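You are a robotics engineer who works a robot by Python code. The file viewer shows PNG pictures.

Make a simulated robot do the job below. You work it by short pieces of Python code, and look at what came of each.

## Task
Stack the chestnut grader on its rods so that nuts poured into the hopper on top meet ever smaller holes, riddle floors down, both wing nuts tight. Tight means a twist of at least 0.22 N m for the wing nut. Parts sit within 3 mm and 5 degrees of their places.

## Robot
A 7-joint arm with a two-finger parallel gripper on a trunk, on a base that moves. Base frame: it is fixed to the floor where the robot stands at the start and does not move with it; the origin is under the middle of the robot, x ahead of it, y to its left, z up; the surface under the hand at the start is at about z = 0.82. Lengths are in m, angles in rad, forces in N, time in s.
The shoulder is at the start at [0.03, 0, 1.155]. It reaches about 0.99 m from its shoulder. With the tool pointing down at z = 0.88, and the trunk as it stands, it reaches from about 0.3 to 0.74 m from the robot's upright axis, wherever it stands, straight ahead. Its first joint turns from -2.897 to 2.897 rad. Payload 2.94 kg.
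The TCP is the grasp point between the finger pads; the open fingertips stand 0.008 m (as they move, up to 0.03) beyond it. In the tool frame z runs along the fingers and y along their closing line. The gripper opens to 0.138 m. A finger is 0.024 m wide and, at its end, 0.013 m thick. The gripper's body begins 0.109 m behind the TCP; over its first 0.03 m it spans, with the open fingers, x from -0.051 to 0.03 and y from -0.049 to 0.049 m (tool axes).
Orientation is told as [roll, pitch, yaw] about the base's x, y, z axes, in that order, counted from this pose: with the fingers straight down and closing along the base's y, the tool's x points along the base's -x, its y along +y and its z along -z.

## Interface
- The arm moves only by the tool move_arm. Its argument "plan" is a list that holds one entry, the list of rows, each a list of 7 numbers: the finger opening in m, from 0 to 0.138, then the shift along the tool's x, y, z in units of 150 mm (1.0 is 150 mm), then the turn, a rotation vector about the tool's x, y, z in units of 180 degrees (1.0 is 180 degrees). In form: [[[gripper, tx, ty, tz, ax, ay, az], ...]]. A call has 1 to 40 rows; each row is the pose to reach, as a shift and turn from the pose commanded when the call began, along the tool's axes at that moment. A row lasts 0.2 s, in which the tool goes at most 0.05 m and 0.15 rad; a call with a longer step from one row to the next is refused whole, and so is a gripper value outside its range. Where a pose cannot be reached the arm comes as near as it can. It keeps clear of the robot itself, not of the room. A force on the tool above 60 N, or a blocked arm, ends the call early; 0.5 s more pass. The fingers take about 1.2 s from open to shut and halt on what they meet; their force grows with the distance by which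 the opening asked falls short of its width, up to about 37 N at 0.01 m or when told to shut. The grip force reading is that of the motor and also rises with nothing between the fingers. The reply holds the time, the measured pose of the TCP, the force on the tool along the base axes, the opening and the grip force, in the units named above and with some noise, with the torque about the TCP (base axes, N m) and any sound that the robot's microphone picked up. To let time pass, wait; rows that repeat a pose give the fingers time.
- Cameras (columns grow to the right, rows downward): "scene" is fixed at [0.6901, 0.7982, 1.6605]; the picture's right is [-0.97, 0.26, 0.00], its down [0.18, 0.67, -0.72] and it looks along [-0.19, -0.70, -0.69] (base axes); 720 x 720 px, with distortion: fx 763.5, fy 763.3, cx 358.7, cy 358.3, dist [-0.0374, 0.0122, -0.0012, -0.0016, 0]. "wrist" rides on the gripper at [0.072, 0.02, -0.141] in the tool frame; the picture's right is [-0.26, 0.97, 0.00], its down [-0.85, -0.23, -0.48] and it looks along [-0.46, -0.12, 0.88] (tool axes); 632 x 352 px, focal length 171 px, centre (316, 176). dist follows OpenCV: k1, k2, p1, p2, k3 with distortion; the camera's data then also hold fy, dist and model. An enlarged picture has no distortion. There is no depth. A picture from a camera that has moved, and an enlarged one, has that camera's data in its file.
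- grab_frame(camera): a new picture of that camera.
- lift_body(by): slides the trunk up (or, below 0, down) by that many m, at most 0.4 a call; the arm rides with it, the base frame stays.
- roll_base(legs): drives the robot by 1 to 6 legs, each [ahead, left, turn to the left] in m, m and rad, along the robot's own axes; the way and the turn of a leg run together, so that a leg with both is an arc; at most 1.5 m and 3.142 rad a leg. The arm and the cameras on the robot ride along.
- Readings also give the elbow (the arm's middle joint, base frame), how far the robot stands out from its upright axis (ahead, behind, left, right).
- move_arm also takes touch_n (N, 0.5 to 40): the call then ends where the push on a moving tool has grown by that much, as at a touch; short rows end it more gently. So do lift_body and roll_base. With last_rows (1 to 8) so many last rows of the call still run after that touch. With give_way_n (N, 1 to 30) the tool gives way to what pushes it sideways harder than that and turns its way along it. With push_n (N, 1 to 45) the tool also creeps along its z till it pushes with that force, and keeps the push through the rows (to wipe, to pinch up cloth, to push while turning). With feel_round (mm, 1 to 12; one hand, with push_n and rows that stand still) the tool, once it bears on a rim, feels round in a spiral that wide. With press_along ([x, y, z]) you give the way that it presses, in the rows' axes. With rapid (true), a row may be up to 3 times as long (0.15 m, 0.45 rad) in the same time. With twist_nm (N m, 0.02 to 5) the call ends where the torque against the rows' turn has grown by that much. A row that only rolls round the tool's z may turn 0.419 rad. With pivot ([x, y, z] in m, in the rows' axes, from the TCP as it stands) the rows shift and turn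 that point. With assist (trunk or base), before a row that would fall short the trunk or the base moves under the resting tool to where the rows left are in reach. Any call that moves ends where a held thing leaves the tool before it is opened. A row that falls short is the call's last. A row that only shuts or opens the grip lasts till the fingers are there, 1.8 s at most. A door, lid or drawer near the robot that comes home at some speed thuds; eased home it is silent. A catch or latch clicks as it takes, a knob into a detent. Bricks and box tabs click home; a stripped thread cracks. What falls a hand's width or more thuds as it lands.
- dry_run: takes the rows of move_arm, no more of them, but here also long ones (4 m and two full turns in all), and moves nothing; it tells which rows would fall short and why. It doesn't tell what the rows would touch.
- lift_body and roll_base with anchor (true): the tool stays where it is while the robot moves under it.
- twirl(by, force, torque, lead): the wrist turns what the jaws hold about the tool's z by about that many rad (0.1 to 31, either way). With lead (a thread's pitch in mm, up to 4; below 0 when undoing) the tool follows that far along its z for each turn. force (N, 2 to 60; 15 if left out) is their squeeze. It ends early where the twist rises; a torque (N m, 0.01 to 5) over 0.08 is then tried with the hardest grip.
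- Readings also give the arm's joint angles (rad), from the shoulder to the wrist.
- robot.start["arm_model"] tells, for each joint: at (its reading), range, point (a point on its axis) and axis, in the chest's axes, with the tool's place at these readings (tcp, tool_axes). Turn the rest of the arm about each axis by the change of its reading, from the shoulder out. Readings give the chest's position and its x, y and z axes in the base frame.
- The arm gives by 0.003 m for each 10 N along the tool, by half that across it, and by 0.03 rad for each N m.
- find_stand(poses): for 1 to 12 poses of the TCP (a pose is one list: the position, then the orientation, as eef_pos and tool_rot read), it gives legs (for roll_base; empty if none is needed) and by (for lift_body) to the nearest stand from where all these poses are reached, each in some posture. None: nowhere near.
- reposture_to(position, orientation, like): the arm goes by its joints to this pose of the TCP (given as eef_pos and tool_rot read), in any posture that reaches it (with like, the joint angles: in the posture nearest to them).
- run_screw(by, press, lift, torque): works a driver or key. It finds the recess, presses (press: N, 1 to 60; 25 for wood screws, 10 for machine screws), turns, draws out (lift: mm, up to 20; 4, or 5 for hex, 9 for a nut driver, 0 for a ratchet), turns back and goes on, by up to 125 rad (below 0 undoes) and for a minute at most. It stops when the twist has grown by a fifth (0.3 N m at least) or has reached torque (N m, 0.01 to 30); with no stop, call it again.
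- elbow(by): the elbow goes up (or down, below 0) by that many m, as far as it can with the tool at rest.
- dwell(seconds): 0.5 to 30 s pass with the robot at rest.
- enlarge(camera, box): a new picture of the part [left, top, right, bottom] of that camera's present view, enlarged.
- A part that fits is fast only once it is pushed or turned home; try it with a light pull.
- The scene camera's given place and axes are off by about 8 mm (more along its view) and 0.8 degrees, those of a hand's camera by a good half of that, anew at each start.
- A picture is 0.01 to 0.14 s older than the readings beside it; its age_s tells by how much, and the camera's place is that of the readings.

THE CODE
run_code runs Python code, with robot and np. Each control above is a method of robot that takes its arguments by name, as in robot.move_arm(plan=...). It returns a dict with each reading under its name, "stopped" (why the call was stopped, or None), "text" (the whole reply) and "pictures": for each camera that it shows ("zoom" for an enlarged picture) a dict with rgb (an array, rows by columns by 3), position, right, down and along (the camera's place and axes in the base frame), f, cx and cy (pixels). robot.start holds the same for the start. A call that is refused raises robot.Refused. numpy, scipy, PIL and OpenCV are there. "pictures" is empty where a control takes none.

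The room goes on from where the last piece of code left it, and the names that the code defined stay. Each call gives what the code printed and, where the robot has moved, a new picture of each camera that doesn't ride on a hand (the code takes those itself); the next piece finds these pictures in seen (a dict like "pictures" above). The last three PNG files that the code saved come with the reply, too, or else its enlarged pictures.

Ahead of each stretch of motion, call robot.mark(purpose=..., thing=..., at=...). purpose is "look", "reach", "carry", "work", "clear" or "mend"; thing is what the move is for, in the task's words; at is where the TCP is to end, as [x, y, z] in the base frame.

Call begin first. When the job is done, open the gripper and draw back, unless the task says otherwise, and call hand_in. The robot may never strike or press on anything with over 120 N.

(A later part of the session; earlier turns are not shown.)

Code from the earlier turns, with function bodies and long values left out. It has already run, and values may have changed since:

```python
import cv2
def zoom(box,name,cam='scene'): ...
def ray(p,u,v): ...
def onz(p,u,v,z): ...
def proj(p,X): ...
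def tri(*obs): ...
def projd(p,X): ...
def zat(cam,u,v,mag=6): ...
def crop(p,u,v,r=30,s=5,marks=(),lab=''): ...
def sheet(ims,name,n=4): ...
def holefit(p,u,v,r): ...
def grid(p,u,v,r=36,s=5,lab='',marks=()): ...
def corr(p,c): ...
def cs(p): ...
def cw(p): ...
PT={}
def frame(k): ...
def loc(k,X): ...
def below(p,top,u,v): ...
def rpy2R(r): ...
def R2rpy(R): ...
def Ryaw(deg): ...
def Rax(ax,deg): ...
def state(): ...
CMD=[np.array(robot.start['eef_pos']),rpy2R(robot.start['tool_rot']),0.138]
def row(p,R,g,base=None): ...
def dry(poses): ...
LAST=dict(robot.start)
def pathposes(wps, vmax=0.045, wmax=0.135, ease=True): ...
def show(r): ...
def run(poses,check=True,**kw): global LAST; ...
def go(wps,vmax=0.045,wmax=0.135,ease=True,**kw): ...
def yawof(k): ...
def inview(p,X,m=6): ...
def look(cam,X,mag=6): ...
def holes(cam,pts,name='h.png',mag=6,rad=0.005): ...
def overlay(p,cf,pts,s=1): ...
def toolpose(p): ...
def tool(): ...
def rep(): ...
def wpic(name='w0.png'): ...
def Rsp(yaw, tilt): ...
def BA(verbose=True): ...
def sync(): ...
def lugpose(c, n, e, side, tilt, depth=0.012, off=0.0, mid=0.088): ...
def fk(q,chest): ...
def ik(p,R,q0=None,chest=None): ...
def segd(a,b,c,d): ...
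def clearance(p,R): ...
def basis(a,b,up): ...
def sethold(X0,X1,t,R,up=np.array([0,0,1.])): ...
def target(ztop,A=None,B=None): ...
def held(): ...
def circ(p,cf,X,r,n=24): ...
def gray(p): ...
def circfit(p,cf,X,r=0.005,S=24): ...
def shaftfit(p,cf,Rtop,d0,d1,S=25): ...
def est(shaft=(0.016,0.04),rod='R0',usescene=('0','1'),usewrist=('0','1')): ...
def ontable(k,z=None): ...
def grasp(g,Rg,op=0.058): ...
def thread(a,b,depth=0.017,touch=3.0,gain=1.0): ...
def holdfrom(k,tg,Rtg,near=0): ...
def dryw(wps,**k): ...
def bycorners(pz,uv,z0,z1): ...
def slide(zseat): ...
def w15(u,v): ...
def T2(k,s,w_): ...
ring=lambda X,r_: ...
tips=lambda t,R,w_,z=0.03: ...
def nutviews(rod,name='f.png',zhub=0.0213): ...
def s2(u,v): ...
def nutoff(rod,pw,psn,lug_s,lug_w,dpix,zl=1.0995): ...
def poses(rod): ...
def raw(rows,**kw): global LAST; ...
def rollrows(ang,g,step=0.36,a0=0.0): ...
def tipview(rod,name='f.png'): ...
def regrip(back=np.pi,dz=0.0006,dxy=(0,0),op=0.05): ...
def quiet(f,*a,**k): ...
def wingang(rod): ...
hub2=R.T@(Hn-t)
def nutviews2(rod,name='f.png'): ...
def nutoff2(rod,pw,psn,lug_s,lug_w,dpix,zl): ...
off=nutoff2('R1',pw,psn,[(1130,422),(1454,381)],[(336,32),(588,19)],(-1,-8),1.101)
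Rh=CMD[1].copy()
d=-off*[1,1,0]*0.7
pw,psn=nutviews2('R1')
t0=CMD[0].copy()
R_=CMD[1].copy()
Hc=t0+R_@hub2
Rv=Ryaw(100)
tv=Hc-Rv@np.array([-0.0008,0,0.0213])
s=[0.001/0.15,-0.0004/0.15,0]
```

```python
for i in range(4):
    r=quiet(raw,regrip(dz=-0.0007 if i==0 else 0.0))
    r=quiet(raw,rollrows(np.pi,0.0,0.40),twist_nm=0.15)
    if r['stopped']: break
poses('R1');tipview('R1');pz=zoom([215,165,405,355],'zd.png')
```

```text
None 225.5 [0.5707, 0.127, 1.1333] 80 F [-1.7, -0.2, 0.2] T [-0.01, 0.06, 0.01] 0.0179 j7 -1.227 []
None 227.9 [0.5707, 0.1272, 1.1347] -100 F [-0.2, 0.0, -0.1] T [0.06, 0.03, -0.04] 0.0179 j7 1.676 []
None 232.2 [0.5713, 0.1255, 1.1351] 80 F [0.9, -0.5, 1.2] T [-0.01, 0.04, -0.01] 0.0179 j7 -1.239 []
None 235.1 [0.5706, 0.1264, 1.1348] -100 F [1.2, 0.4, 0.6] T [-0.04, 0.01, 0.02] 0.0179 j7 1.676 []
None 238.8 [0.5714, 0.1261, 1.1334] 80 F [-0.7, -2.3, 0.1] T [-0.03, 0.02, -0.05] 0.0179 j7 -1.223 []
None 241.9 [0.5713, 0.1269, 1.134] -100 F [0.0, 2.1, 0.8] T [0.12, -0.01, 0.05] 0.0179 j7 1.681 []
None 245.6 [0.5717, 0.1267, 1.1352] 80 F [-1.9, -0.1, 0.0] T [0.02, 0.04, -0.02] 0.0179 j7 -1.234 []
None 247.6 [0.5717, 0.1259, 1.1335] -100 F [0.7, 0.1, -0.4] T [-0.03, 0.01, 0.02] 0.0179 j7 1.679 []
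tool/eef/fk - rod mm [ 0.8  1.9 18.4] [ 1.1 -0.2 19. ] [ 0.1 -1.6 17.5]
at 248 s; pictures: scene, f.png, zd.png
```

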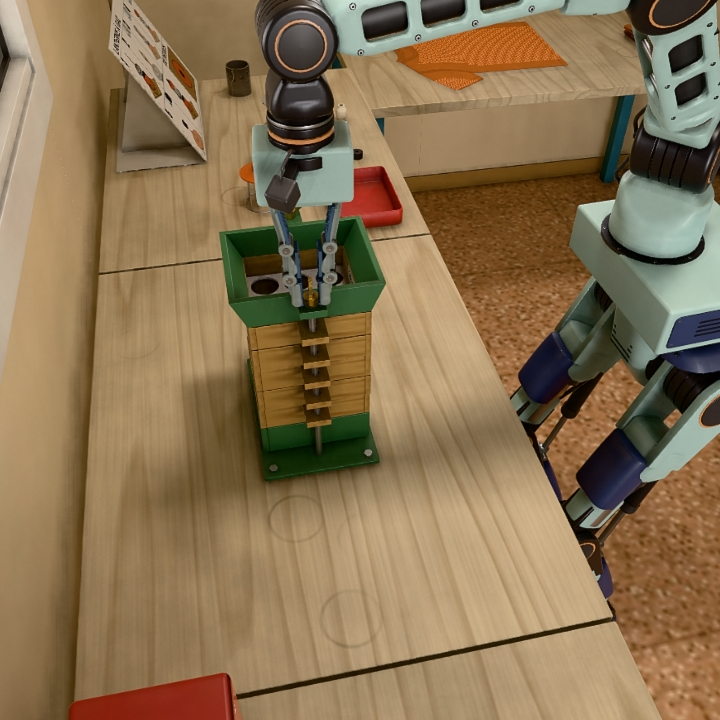

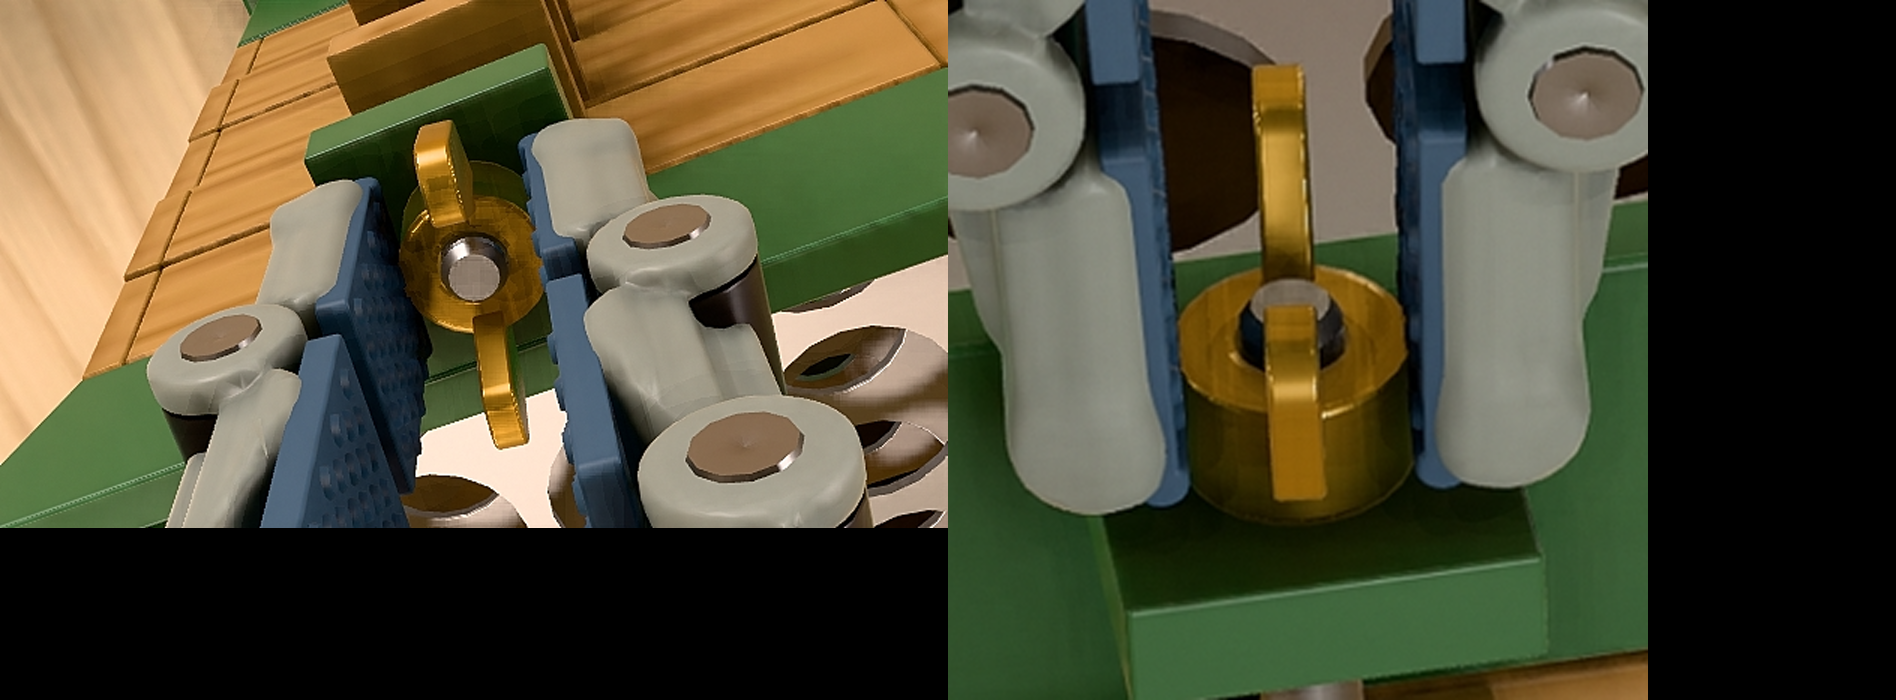

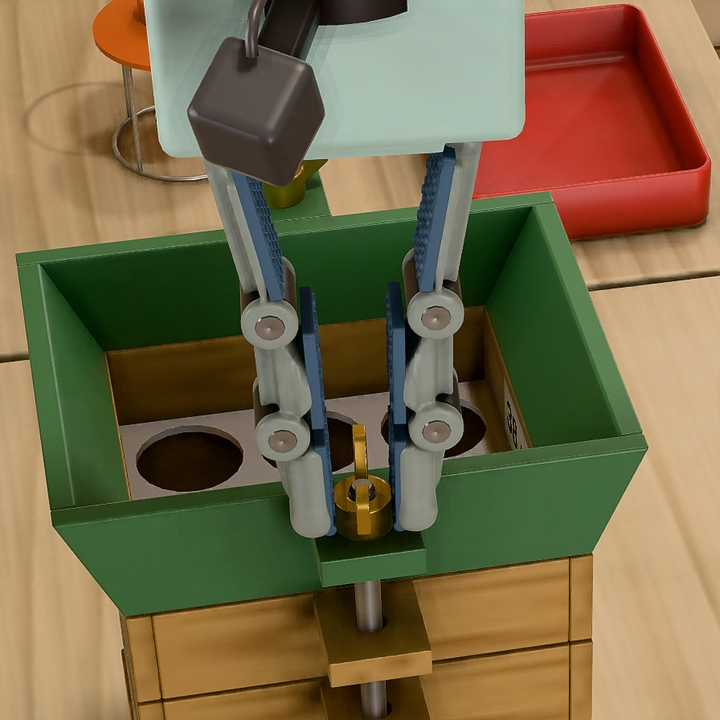

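```python
for i in range(4):
    r=quiet(raw,regrip(dz=0.0003))
    r=quiet(raw,rollrows(np.pi,0.0,0.25),twist_nm=0.2)
    if r['stopped'] or abs(r['ft_torque'][2])>0.12: break
poses('R1');tipview('R1');pz=zoom([215,165,405,355],'zd.png')
```

```text
None 251.4 [0.5709, 0.1272, 1.1341] 81 F [-0.9, -0.4, -0.5] T [-0.03, 0.01, -0.01] 0.0179 j7 -1.234 []
None 254.5 [0.5711, 0.1257, 1.1336] -100 F [0.1, 0.9, -0.1] T [0.01, 0.01, 0.06] 0.0179 j7 1.684 []
None 258.1 [0.5714, 0.1257, 1.1329] 81 F [-0.3, 0.7, 0.1] T [0.0, 0.05, 0.02] 0.0179 j7 -1.236 []
None 261.3 [0.5701, 0.1263, 1.1325] -99 F [-0.5, 2.5, -0.6] T [0.03, 0.01, 0.17] 0.0179 j7 1.677 []
tool/eef/fk - rod mm [ 0.9  1.1 17.7] [-0.5  0.2 18. ] [ 1.3  0.4 17.2]
at 261 s; pictures: scene, f.png, zd.png
```

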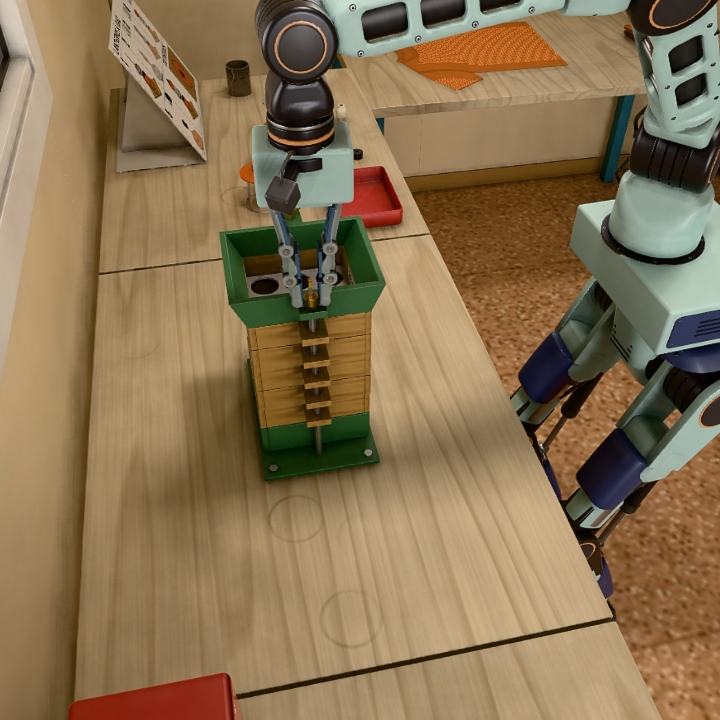

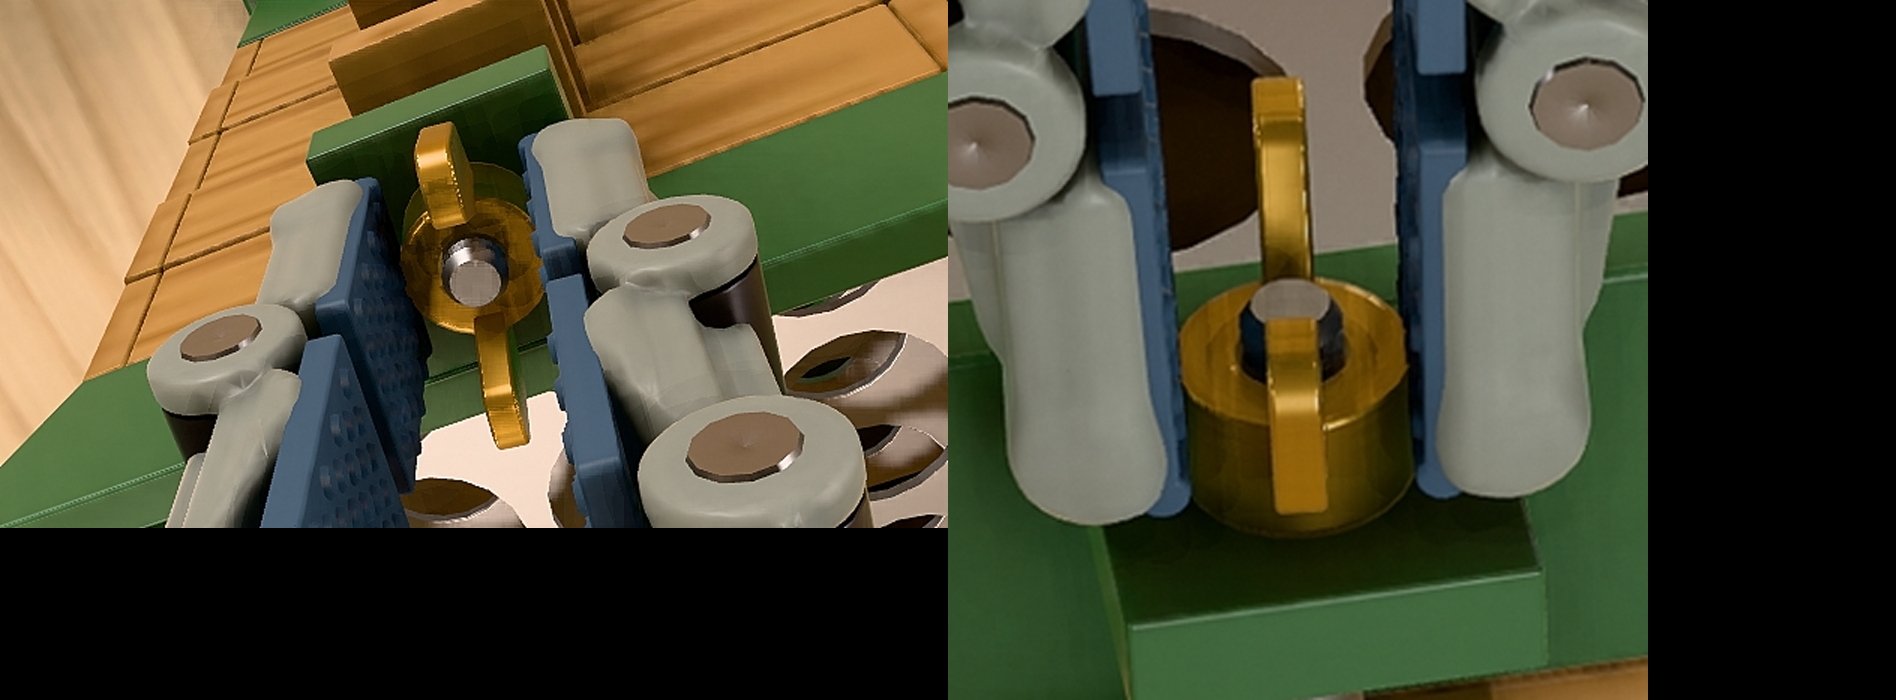

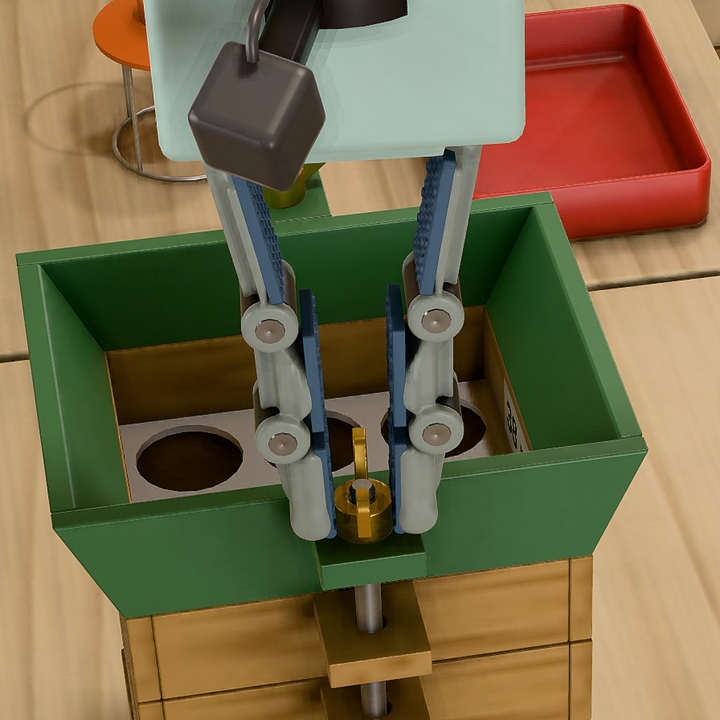

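```python
ims=[wingang('R1')]
for i in range(6):
    r=quiet(raw,rollrows(0.12,0.0,0.04),twist_nm=0.25);ims.append(wingang('R1'))
    if r['stopped'] or r['ft_torque'][2]>0.33: break
sheet([cv2.resize(a,None,fx=1.3,fy=1.3,interpolation=cv2.INTER_CUBIC) for a in ims],'g.png',4);tipview('R1')
```

```text
None 262.2 [0.5701, 0.1262, 1.1324] -106 F [-0.9, 2.2, 0.7] T [0.01, 0.0, 0.13] 0.0179 j7 1.785 []
None 263.0 [0.5702, 0.1261, 1.1324] -113 F [-0.1, 3.1, -0.2] T [0.02, 0.01, 0.16] 0.0179 j7 1.894 []
None 263.8 [0.5703, 0.1261, 1.1324] -120 F [0.2, 2.8, -0.3] T [0.02, 0.0, 0.15] 0.0179 j7 2.005 []
None 264.7 [0.5703, 0.126, 1.1324] -127 F [0.5, 2.9, 0.0] T [0.01, -0.04, 0.13] 0.0179 j7 2.114 []
None 265.5 [0.5703, 0.126, 1.1324] -133 F [-0.2, 3.0, 0.8] T [0.0, -0.05, 0.13] 0.0179 j7 2.224 []
None 266.4 [0.5704, 0.1259, 1.1323] -140 F [-0.1, 2.0, 0.0] T [0.06, -0.08, 0.19] 0.0179 j7 2.328 []
at 266 s; pictures: scene, g.png, f.png
```

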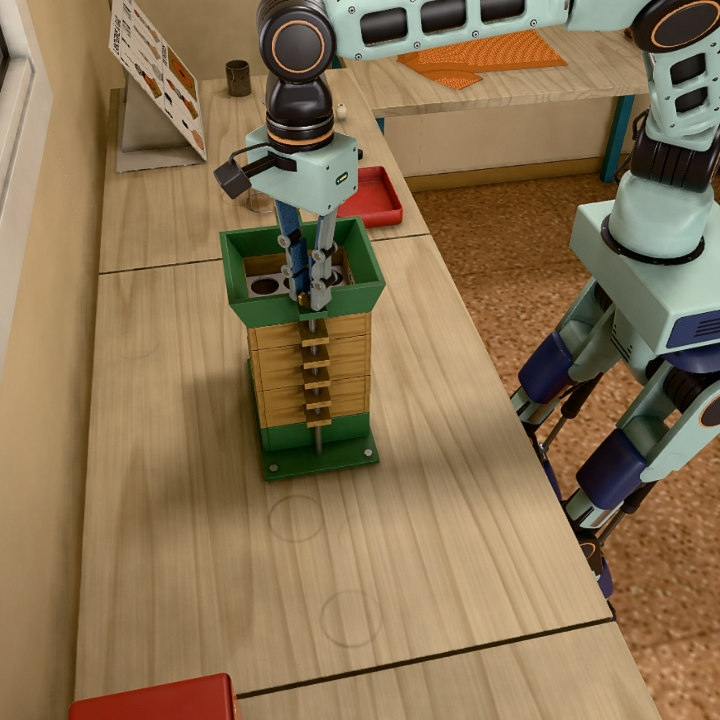

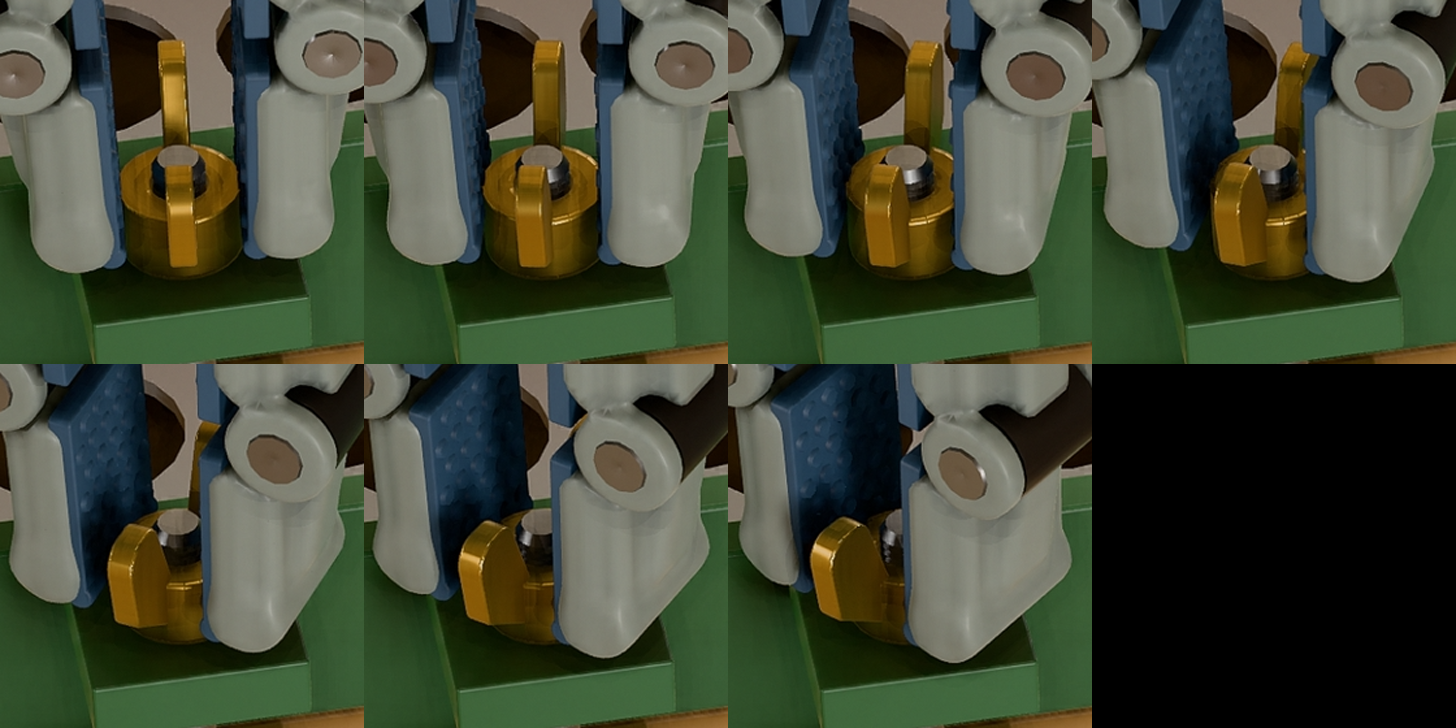

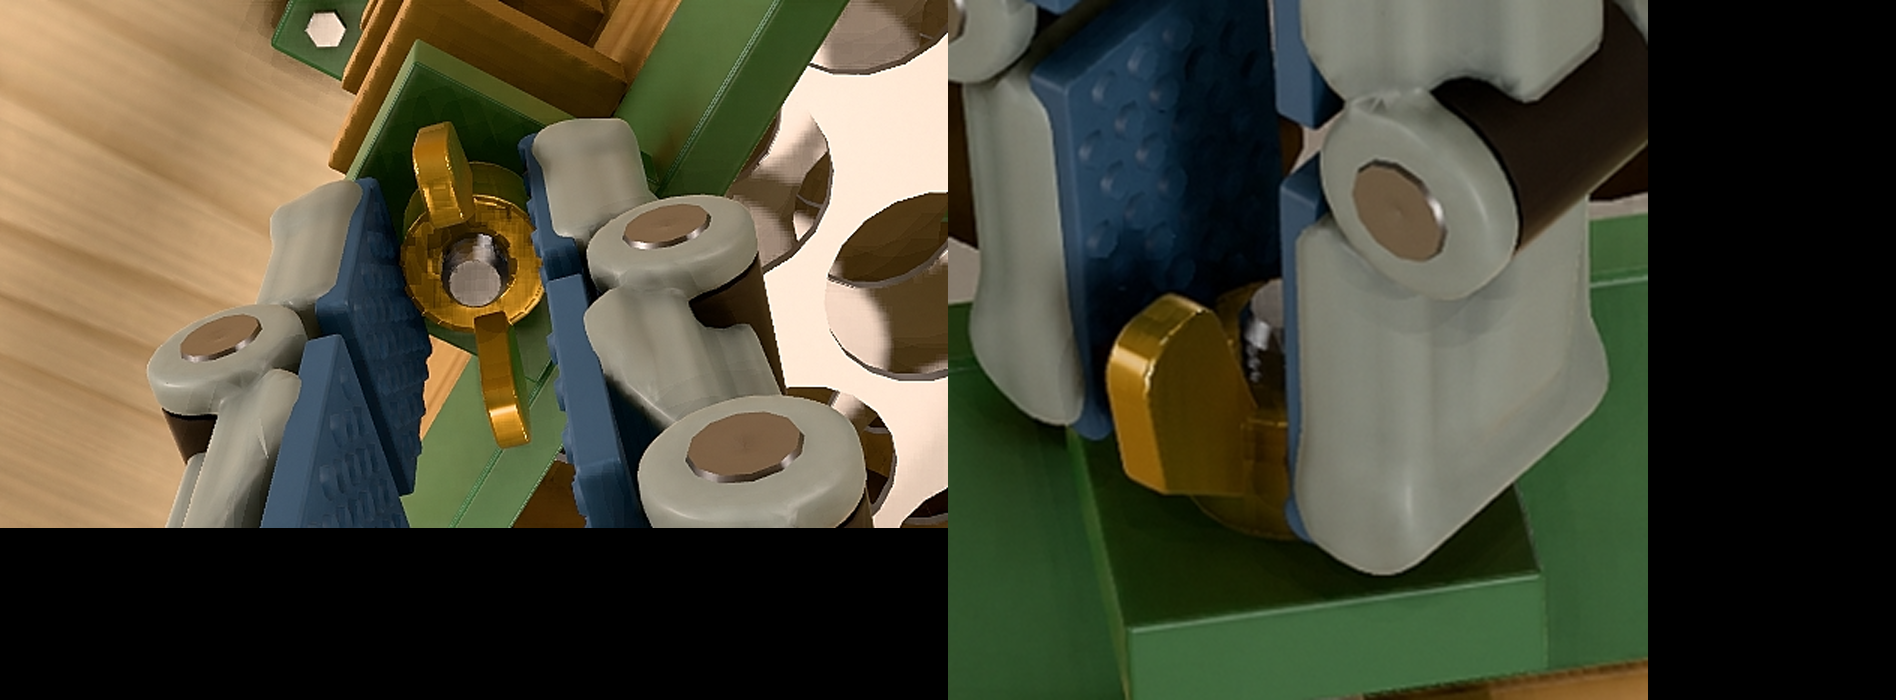

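```python
print(CMD)
print({k:v for k,v in LAST.items() if k not in ('pictures','text')})
print(np.round(np.array(regrip(dz=0.0)),3))
```

```text
[array([0.5724, 0.1268, 1.1325]), array([[ 0.7722,  0.6354, -0.0013],
       [ 0.6354, -0.7722,  0.0019],
       [ 0.0002, -0.0023, -1.    ]]), 0.0]
{'stopped': None, 'time_s': 266.4, 'eef_pos': [0.5704, 0.1259, 1.1323], 'tool_rot': [-0.003, 0.002, -2.452], 'contact_force': [-0.1, 2.0, 0.0], 'ft_torque': [0.06, -0.08, 0.19], 'gripper_width': 0.0179, 'grasp_force': 36.8, 'joint angles': [-0.78, 0.681, -0.944, 1.288, 0.545, 1.435, 2.328], 'elbow': [0.2228, 0.1496, 1.4257], "joints allow a turn about the tool's z of": [0.873, -5.76], 'trunk travel left (down, up)': [-0.377, 0.076], 'robot x, y, heading': [-0.0007, 0.0009, 0.004], 'stands out': [0.662, 0.283, 0.283, 0.283], 'chest position': [0.0007, 0.0001, 1.1562], 'chest axes': [[1.0, -0.0001, -0.0002], [0.0001, 1.0, -0.0002], [0.0002, 0.0002, 1.0]]}
[[ 0.05   0.     0.     0.     0.     0.     0.   ]
 [ 0.05   0.     0.     0.     0.     0.    -0.045]
 [ 0.05   0.     0.     0.     0.     0.    -0.164]
 [ 0.05   0.     0.     0.     0.     0.    -0.283]
 [ 0.05   0.     0.     0.     0.     0.    -0.403]
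 [ 0.05   0.     0.     0.     0.     0.    -0.522]
 [ 0.05   0.     0.     0.     0.     0.    -0.642]
 [ 0.05   0.     0.     0.     0.     0.    -0.761]
 [ 0.05   0.     0.     0.     0.     0.    -0.881]
 [ 0.05   0.     0.     0.     0.     0.    -1.   ]
 [ 0.     0.     0.     0.     0.     0.    -1.   ]]
at 266 s; pictures: none, as the robot has not moved
```

```python
robot.mark(purpose='work',thing='second wing nut',at=[0.5704,0.1259,1.132])
r=quiet(raw,regrip(dz=0.0))
r=quiet(raw,rollrows(2.1,0.0,0.14),twist_nm=0.29)
```

```text
None 270.2 [0.57, 0.1259, 1.1327] 39 F [-0.5, 0.2, -0.3] T [-0.03, -0.01, 0.05] 0.0179 j7 -0.562 []
None 275.9 [0.5719, 0.1261, 1.1326] -81 F [-0.7, -0.5, 0.3] T [-0.04, -0.02, 0.18] 0.0167 j7 1.379 []
at 276 s; pictures: scene
```

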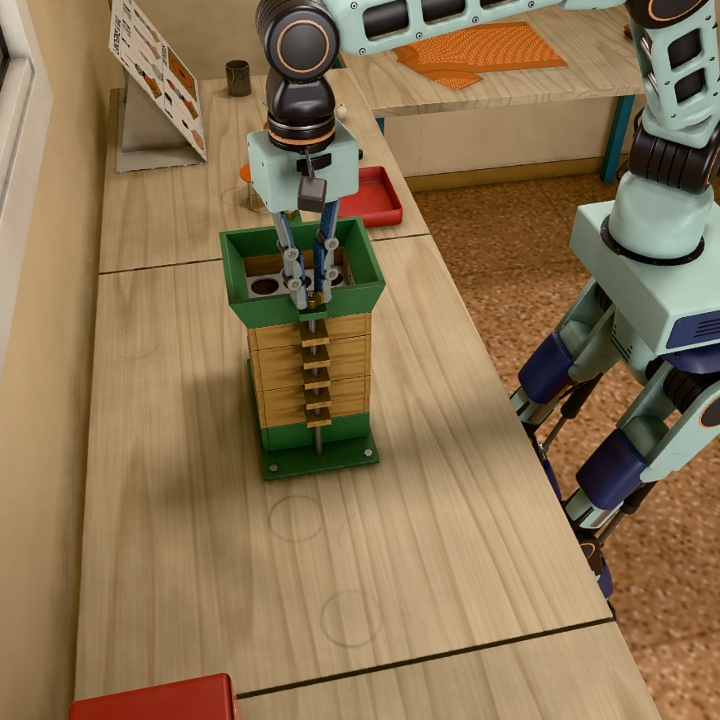

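```python
wingang('R1') if False else None
r=quiet(raw,rollrows(0.9,0.0,0.07),twist_nm=0.2)
zoom([265,240,365,340],'z.png')
```

```text
stopped in row 7: the torque grew by the amount asked; the commanded pose is now the measured one 278.1 [0.572, 0.1263, 1.1326] -106 F [-0.7, -0.2, -0.1] T [-0.01, 0.06, -0.01] 0.0167 j7 1.794 ['stopped in row 7: the torque grew by the amount asked; the commanded pose is now the measured one']
at 278 s; pictures: scene, z.png
```

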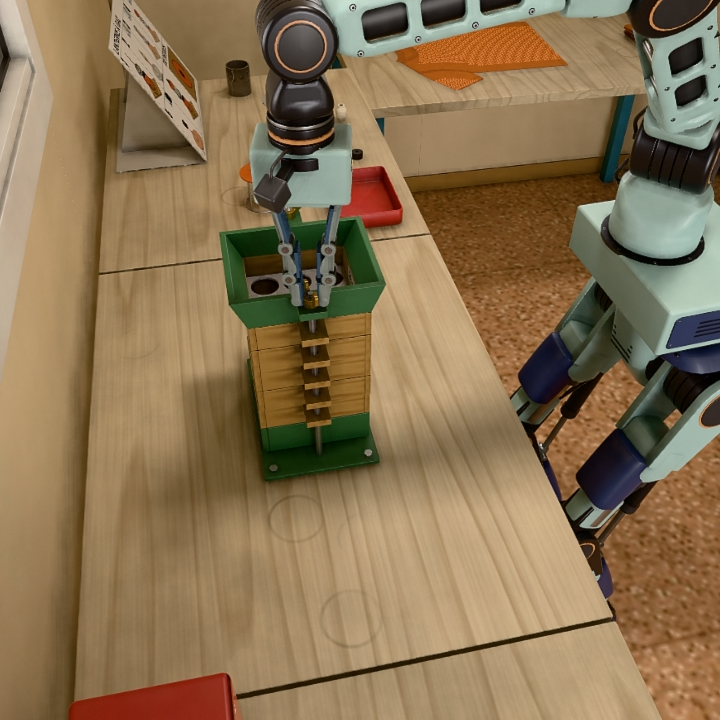

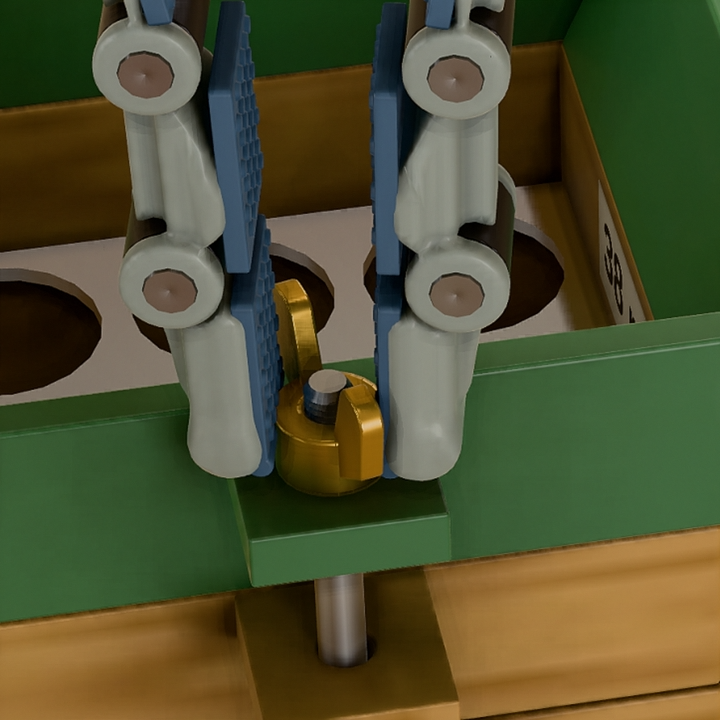

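```python
for i in range(6):
    r=quiet(raw,rollrows(0.045,0.0,0.0167))
    if r['ft_torque'][2]>=0.35 or r['joint angles'][6]>2.75: break
```

```text
None 279.5 [0.572, 0.1262, 1.1327] -108 F [0.5, 0.1, 2.1] T [-0.01, 0.07, 0.57] 0.0171 j7 1.82 []
at 280 s; pictures: scene
```

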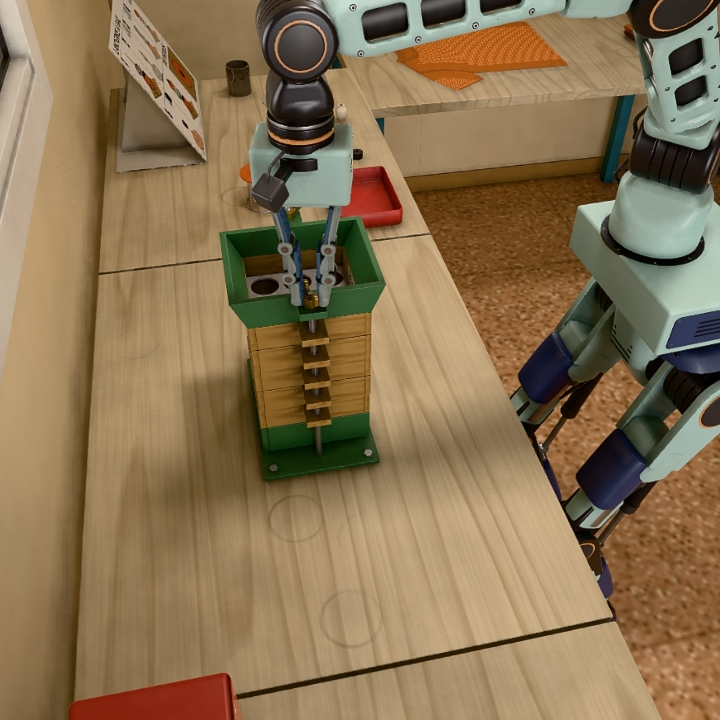

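```python
print(LAST['text'])
g=robot.grab_frame(camera='wrist')
print(g['text'])
zoom([285,275,345,335],'z1.png')
zoom([262,180,322,240],'z0.png')
from PIL import Image
Image.fromarray(g['pictures']['wrist']['rgb']).resize((1264,704),Image.LANCZOS).save('w.png')
```

```text
time_s: 279.5
eef_pos: [0.572, 0.1262, 1.1327]
tool_rot: [-0.003, 0.004, -1.888]
contact_force: [0.5, 0.1, 2.1]
ft_torque: [-0.01, 0.07, 0.57]
gripper_width: 0.0171
grasp_force: 37.3
joint angles: [-0.721, 0.635, -0.815, 1.288, 0.454, 1.405, 1.82]
elbow: [0.2183, 0.1339, 1.4323]
joints allow a turn about the tool's z of: [1.396, -5.236]
trunk travel left (down, up): [-0.376, 0.077]
robot x, y, heading: [-0.0007, 0.0009, 0.004]
stands out: [0.635, 0.283, 0.283, 0.283]
chest position: [-0.0002, -0.0006, 1.1559]
chest axes: [[1.0, 0.0, 0.0001], [0.0, 1.0, 0.0001], [-0.0001, -0.0001, 1.0]]
taken
at 280 s; pictures: z1.png, z0.png, w.png
```

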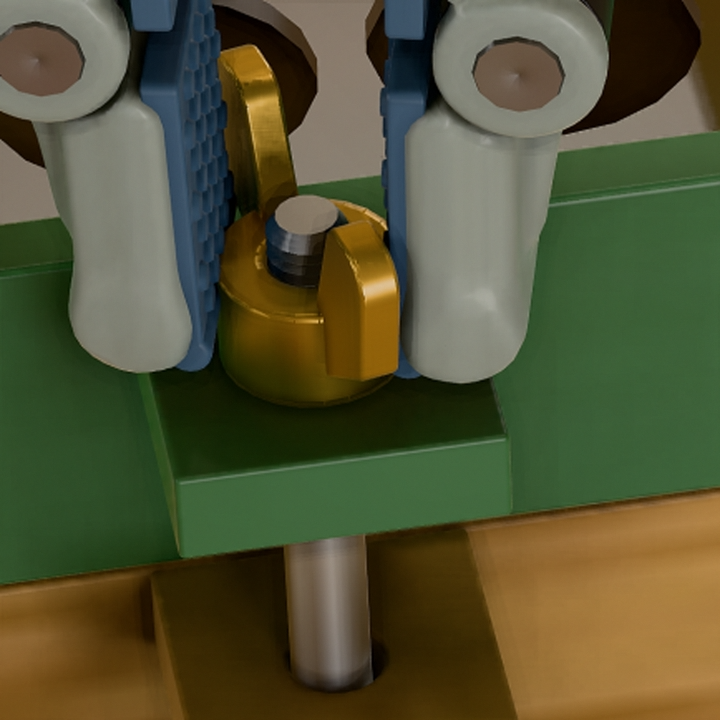

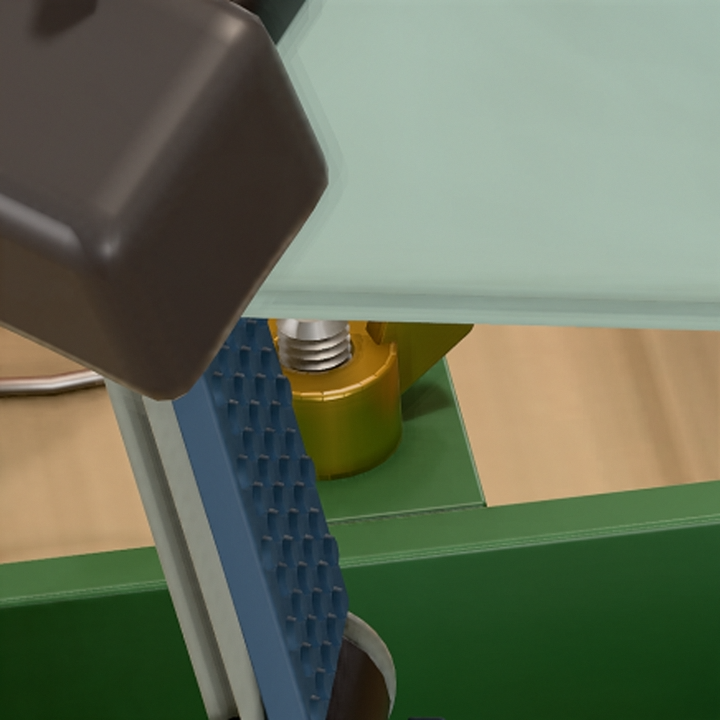

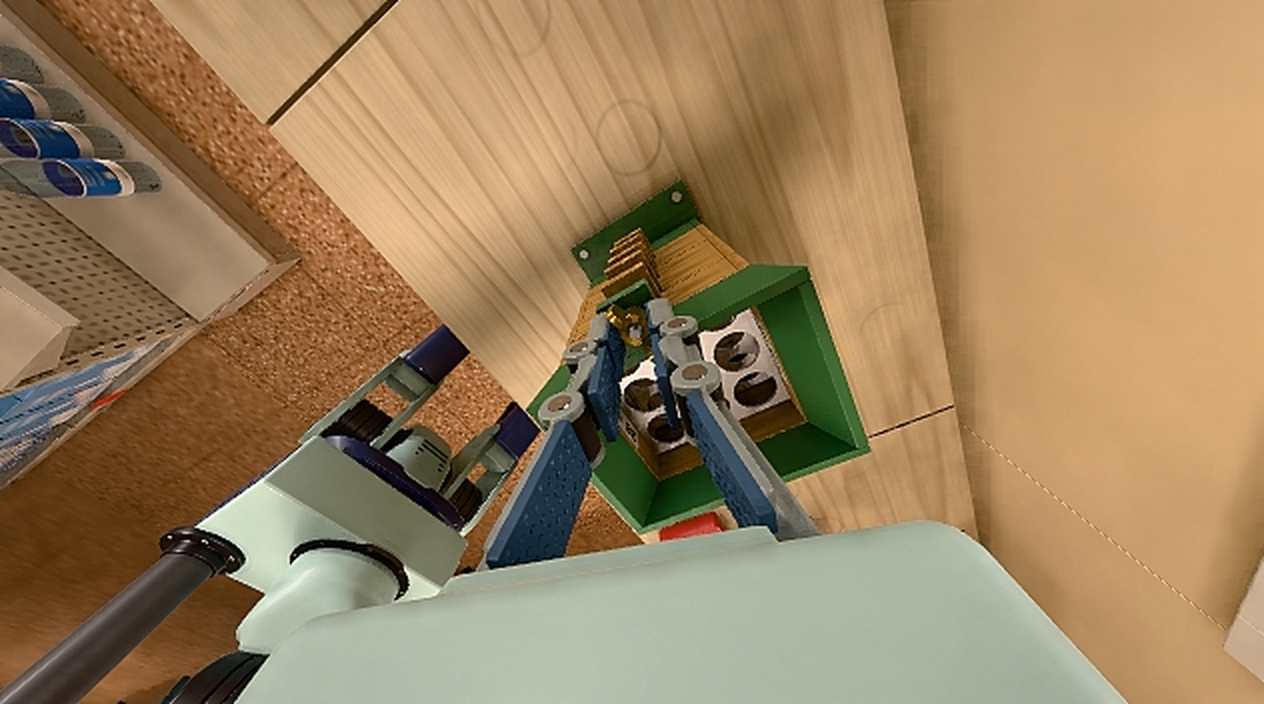

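```python
robot.mark(purpose='clear',thing='second wing nut',at=[0.572,0.126,1.17])
sync()
print(CMD[0], LAST['eef_pos'], PT['R0'], PT['R1'])
p0=CMD[0].copy();R0_=CMD[1].copy()
rows=[row(p0,R0_,0.045)]
r=robot.move_arm(plan=[rows]);LAST=r;print(r['gripper_width'],r['contact_force'],r['ft_torque'],r['stopped'])
CMD[2]=0.045
robot.mark(purpose='reach',thing='first wing nut',at=[float(PT['R0'][0]),float(PT['R0'][1]),1.1325])
hv=np.array([PT['R0'][0],PT['R0'][1],1.168])
r=go([(p0+[0,0,0.032],R0_,0.045),(p0+[-0.002,-0.03,0.046],Ryaw(-92),0.045),(hv+[0.001,0.02,0.006],Ryaw(-20),0.045),(hv,Ryaw(-12),0.045)],vmax=0.04)
poses('R0')
tipview('R0')
```

```text
[0.5706 0.1258 1.1331] [0.572, 0.1262, 1.1327] [ 0.5606 -0.0578  1.1145] [0.5706 0.1261 1.1145]
0.0453 [-0.7, 0.2, -0.1] [0.01, 0.0, -0.02] None
{'stopped': None, 'time_s': 283.7, 'eef_pos': [0.5566, -0.0572, 1.1663], 'tool_rot': [0.007, -0.003, -0.225], 'contact_force': [0.0, 0.6, 0.5], 'ft_torque': [0.01, -0.01, 0.02], 'gripper_width': 0.0453, 'grasp_force': 0.0, 'joint angles': [-0.265, 0.473, -0.56, 1.333, 0.251, 1.405, -0.061], 'elbow': [0.2182, 0.0321, 1.4623]}
    ["joints allow a turn about the tool's z of: [3.491, -3.142]", 'robot x, y, heading: [-0.0007, 0.0009, 0.004]', 'chest position: [-0.0002, -0.0007, 1.1554]']
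    meas-cmd [-0.004   0.0006 -0.0017] [ 0.0062 -0.0044 -0.0155]
tool/eef/fk - rod mm [-2.9 -1.3 51.9] [-4.   0.6 51.8] [-4.  -0.7 51. ]
at 284 s; pictures: scene, f.png
```

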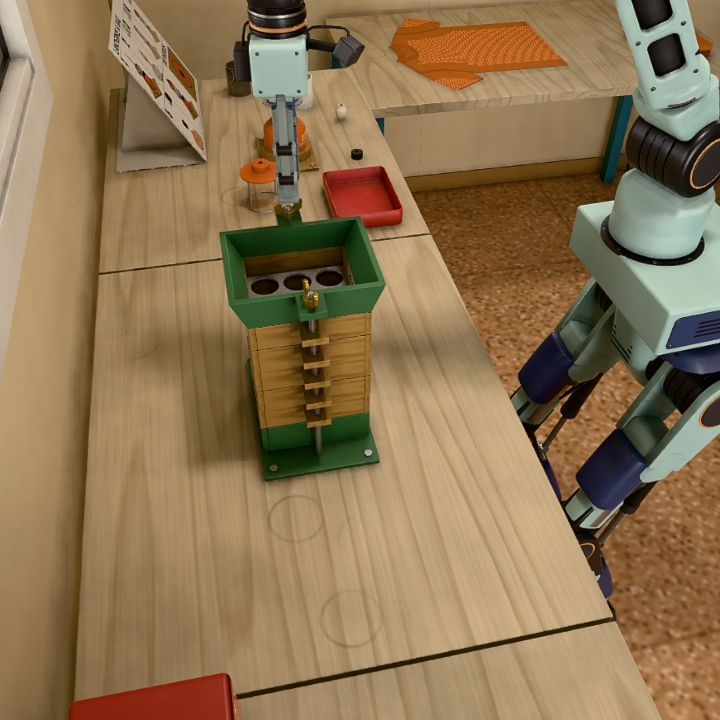

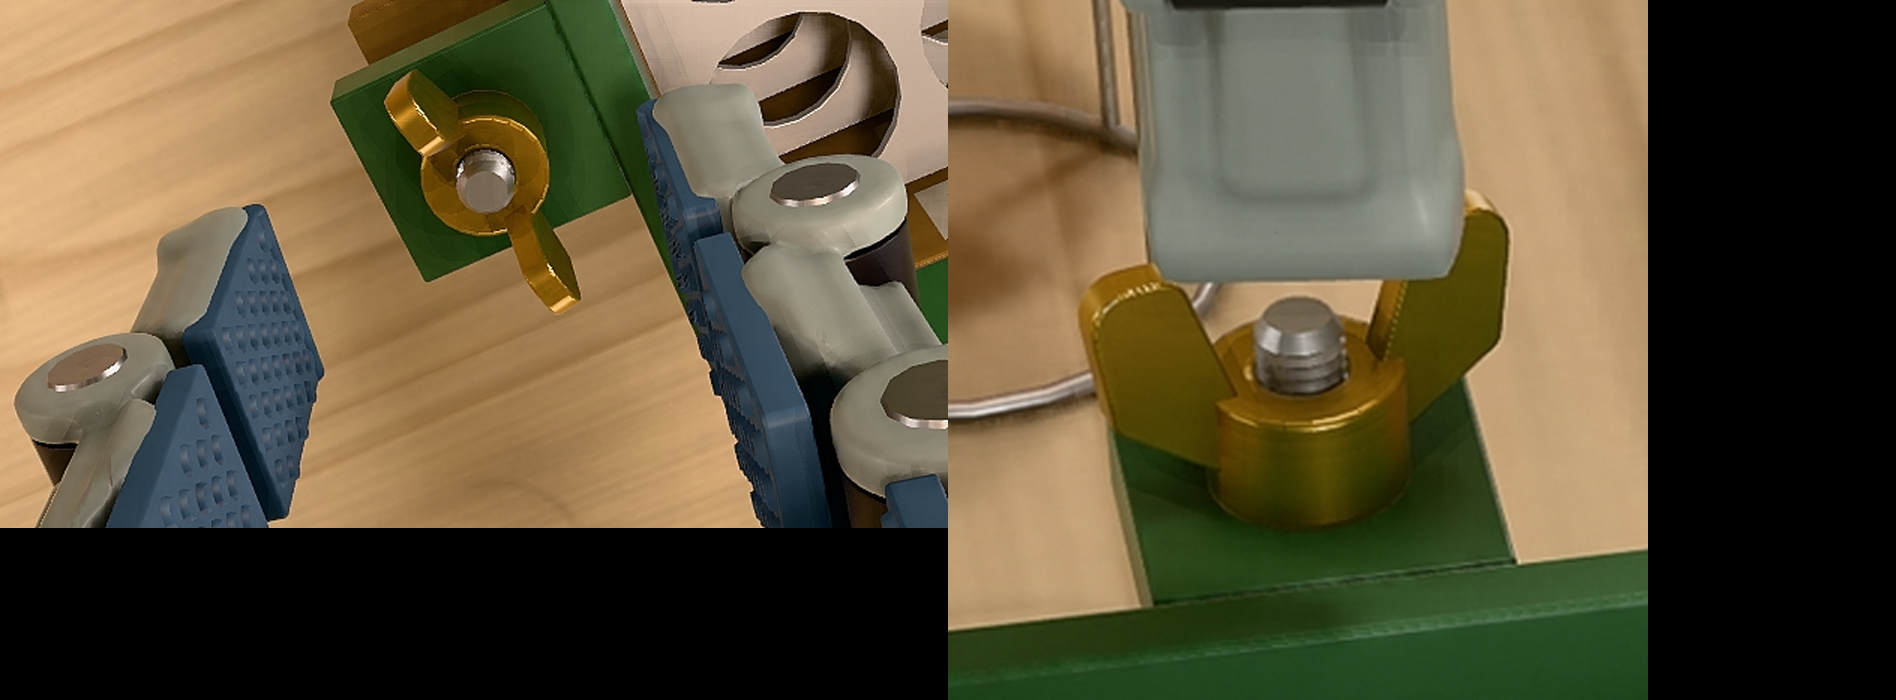

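```python
p,u,v=look('scene',PT['R0']-[0,0,0.004],6)
A=onz(cs(p),288.8,328.8,1.122);B=onz(cs(p),434.8,300,1.122)
print(A,B,np.degrees(np.arctan2(*(A-B)[[1,0]])),np.linalg.norm(A-B))
t,R=tool();pw,u,v=look('wrist',t+R@[0,0,0.0213],6)
A=onz(cw(pw),397/1.5,92/1.5,1.122);B=onz(cw(pw),567/1.5,305/1.5,1.122);C=onz(cw(pw),489/1.5,188/1.5,1.1145)
print(A,B,np.degrees(np.arctan2(*(A-B)[[1,0]])),np.linalg.norm(A-B),'rod tip',C,'tool',t)
ims=[]
for rod in ('R0','R1'):
    p,u,v=look('scene',PT[rod]-[0,0,0.004],6)
    q=cs(p)
    pts=proj(q,np.array([PT[rod]-[0,0,d] for d in (0,0.0055,0.0165)]))
    print(rod,np.round(pts,1))
    ims.append(cv2.resize(p['rgb'][260:480,250:470],None,fx=4,fy=4,interpolation=cv2.INTER_CUBIC))
sheet(ims,'f.png')
```

```text
[ 0.576  -0.0563  1.122 ] [ 0.5433 -0.0594  1.122 ] 5.471833957943861 0.0328825901724301
[ 0.5419 -0.0614  1.122 ] [ 0.5789 -0.0558  1.122 ] -171.48939144464907 0.03741178249865636 rod tip [ 0.5616 -0.0585  1.1145] tool [ 0.5577 -0.0591  1.1664]
R0 [[359.9 345. ]
 [361.6 366.7]
 [364.8 409.5]]
R1 [[357.5 340.8]
 [358.8 363.5]
 [361.3 408.3]]
at 284 s; pictures: f.png
```

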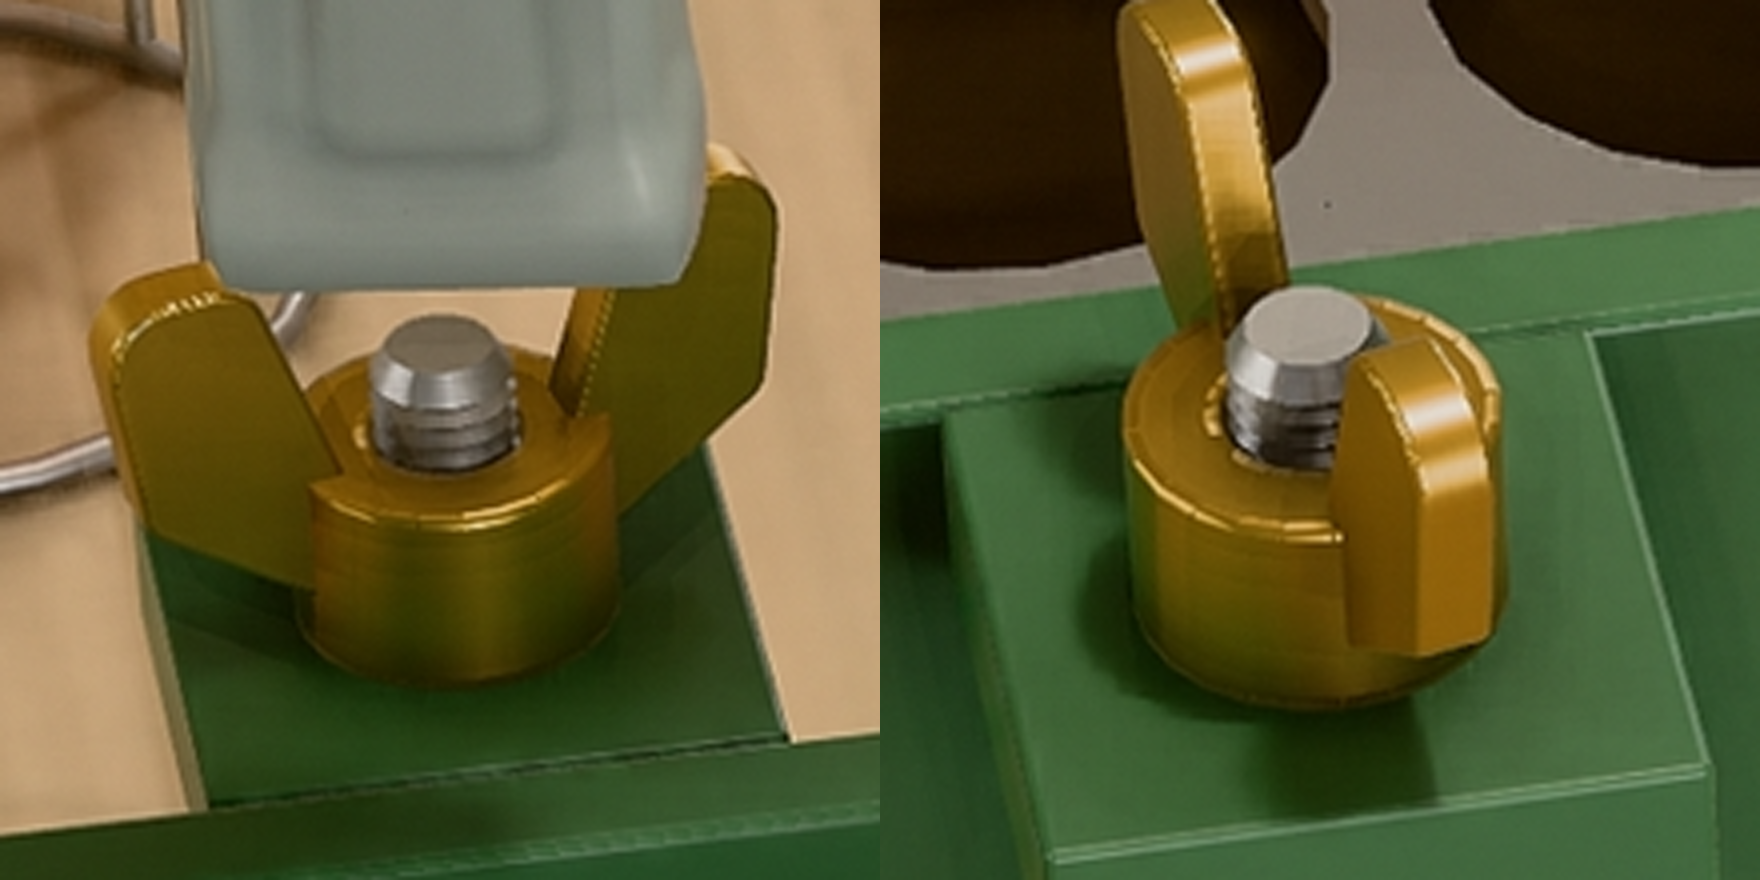

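```python
t,R=tool()
e=np.array(LAST['eef_pos']);f_=fk(LAST['joint angles'],np.array(LAST['chest position']))[0][7]
CMD[0]=(t+e+f_)/3;CMD[1]=R
tg=np.array([0.5608,-0.058,1.1328])
r=go([(tg+[0,0,0.018],Ryaw(-14),0.045),(tg,Ryaw(-14),0.045)],vmax=0.015)
poses('R0')
tipview('R0')
```

```text
{'stopped': None, 'time_s': 285.0, 'eef_pos': [0.5612, -0.0571, 1.1337], 'tool_rot': [-0.005, 0.0, -0.242], 'contact_force': [-0.3, -1.0, -0.2], 'ft_torque': [0.02, 0.0, 0.01], 'gripper_width': 0.0453, 'grasp_force': 0.1, 'joint angles': [-0.269, 0.501, -0.552, 1.386, 0.257, 1.326, -0.047], 'elbow': [0.225, 0.0344, 1.4588]}
    ["joints allow a turn about the tool's z of: [3.491, -3.142]", 'robot x, y, heading: [-0.0007, 0.0009, 0.004]', 'chest position: [-0.0001, -0.0005, 1.1554]']
    meas-cmd [0.0004 0.0009 0.0009] [-0.0049  0.0012  0.0023]
tool/eef/fk - rod mm [ 0.7  0.7 18.7] [ 0.6  0.7 19.2] [ 0.9  0.  18.5]
at 285 s; pictures: scene, f.png
```

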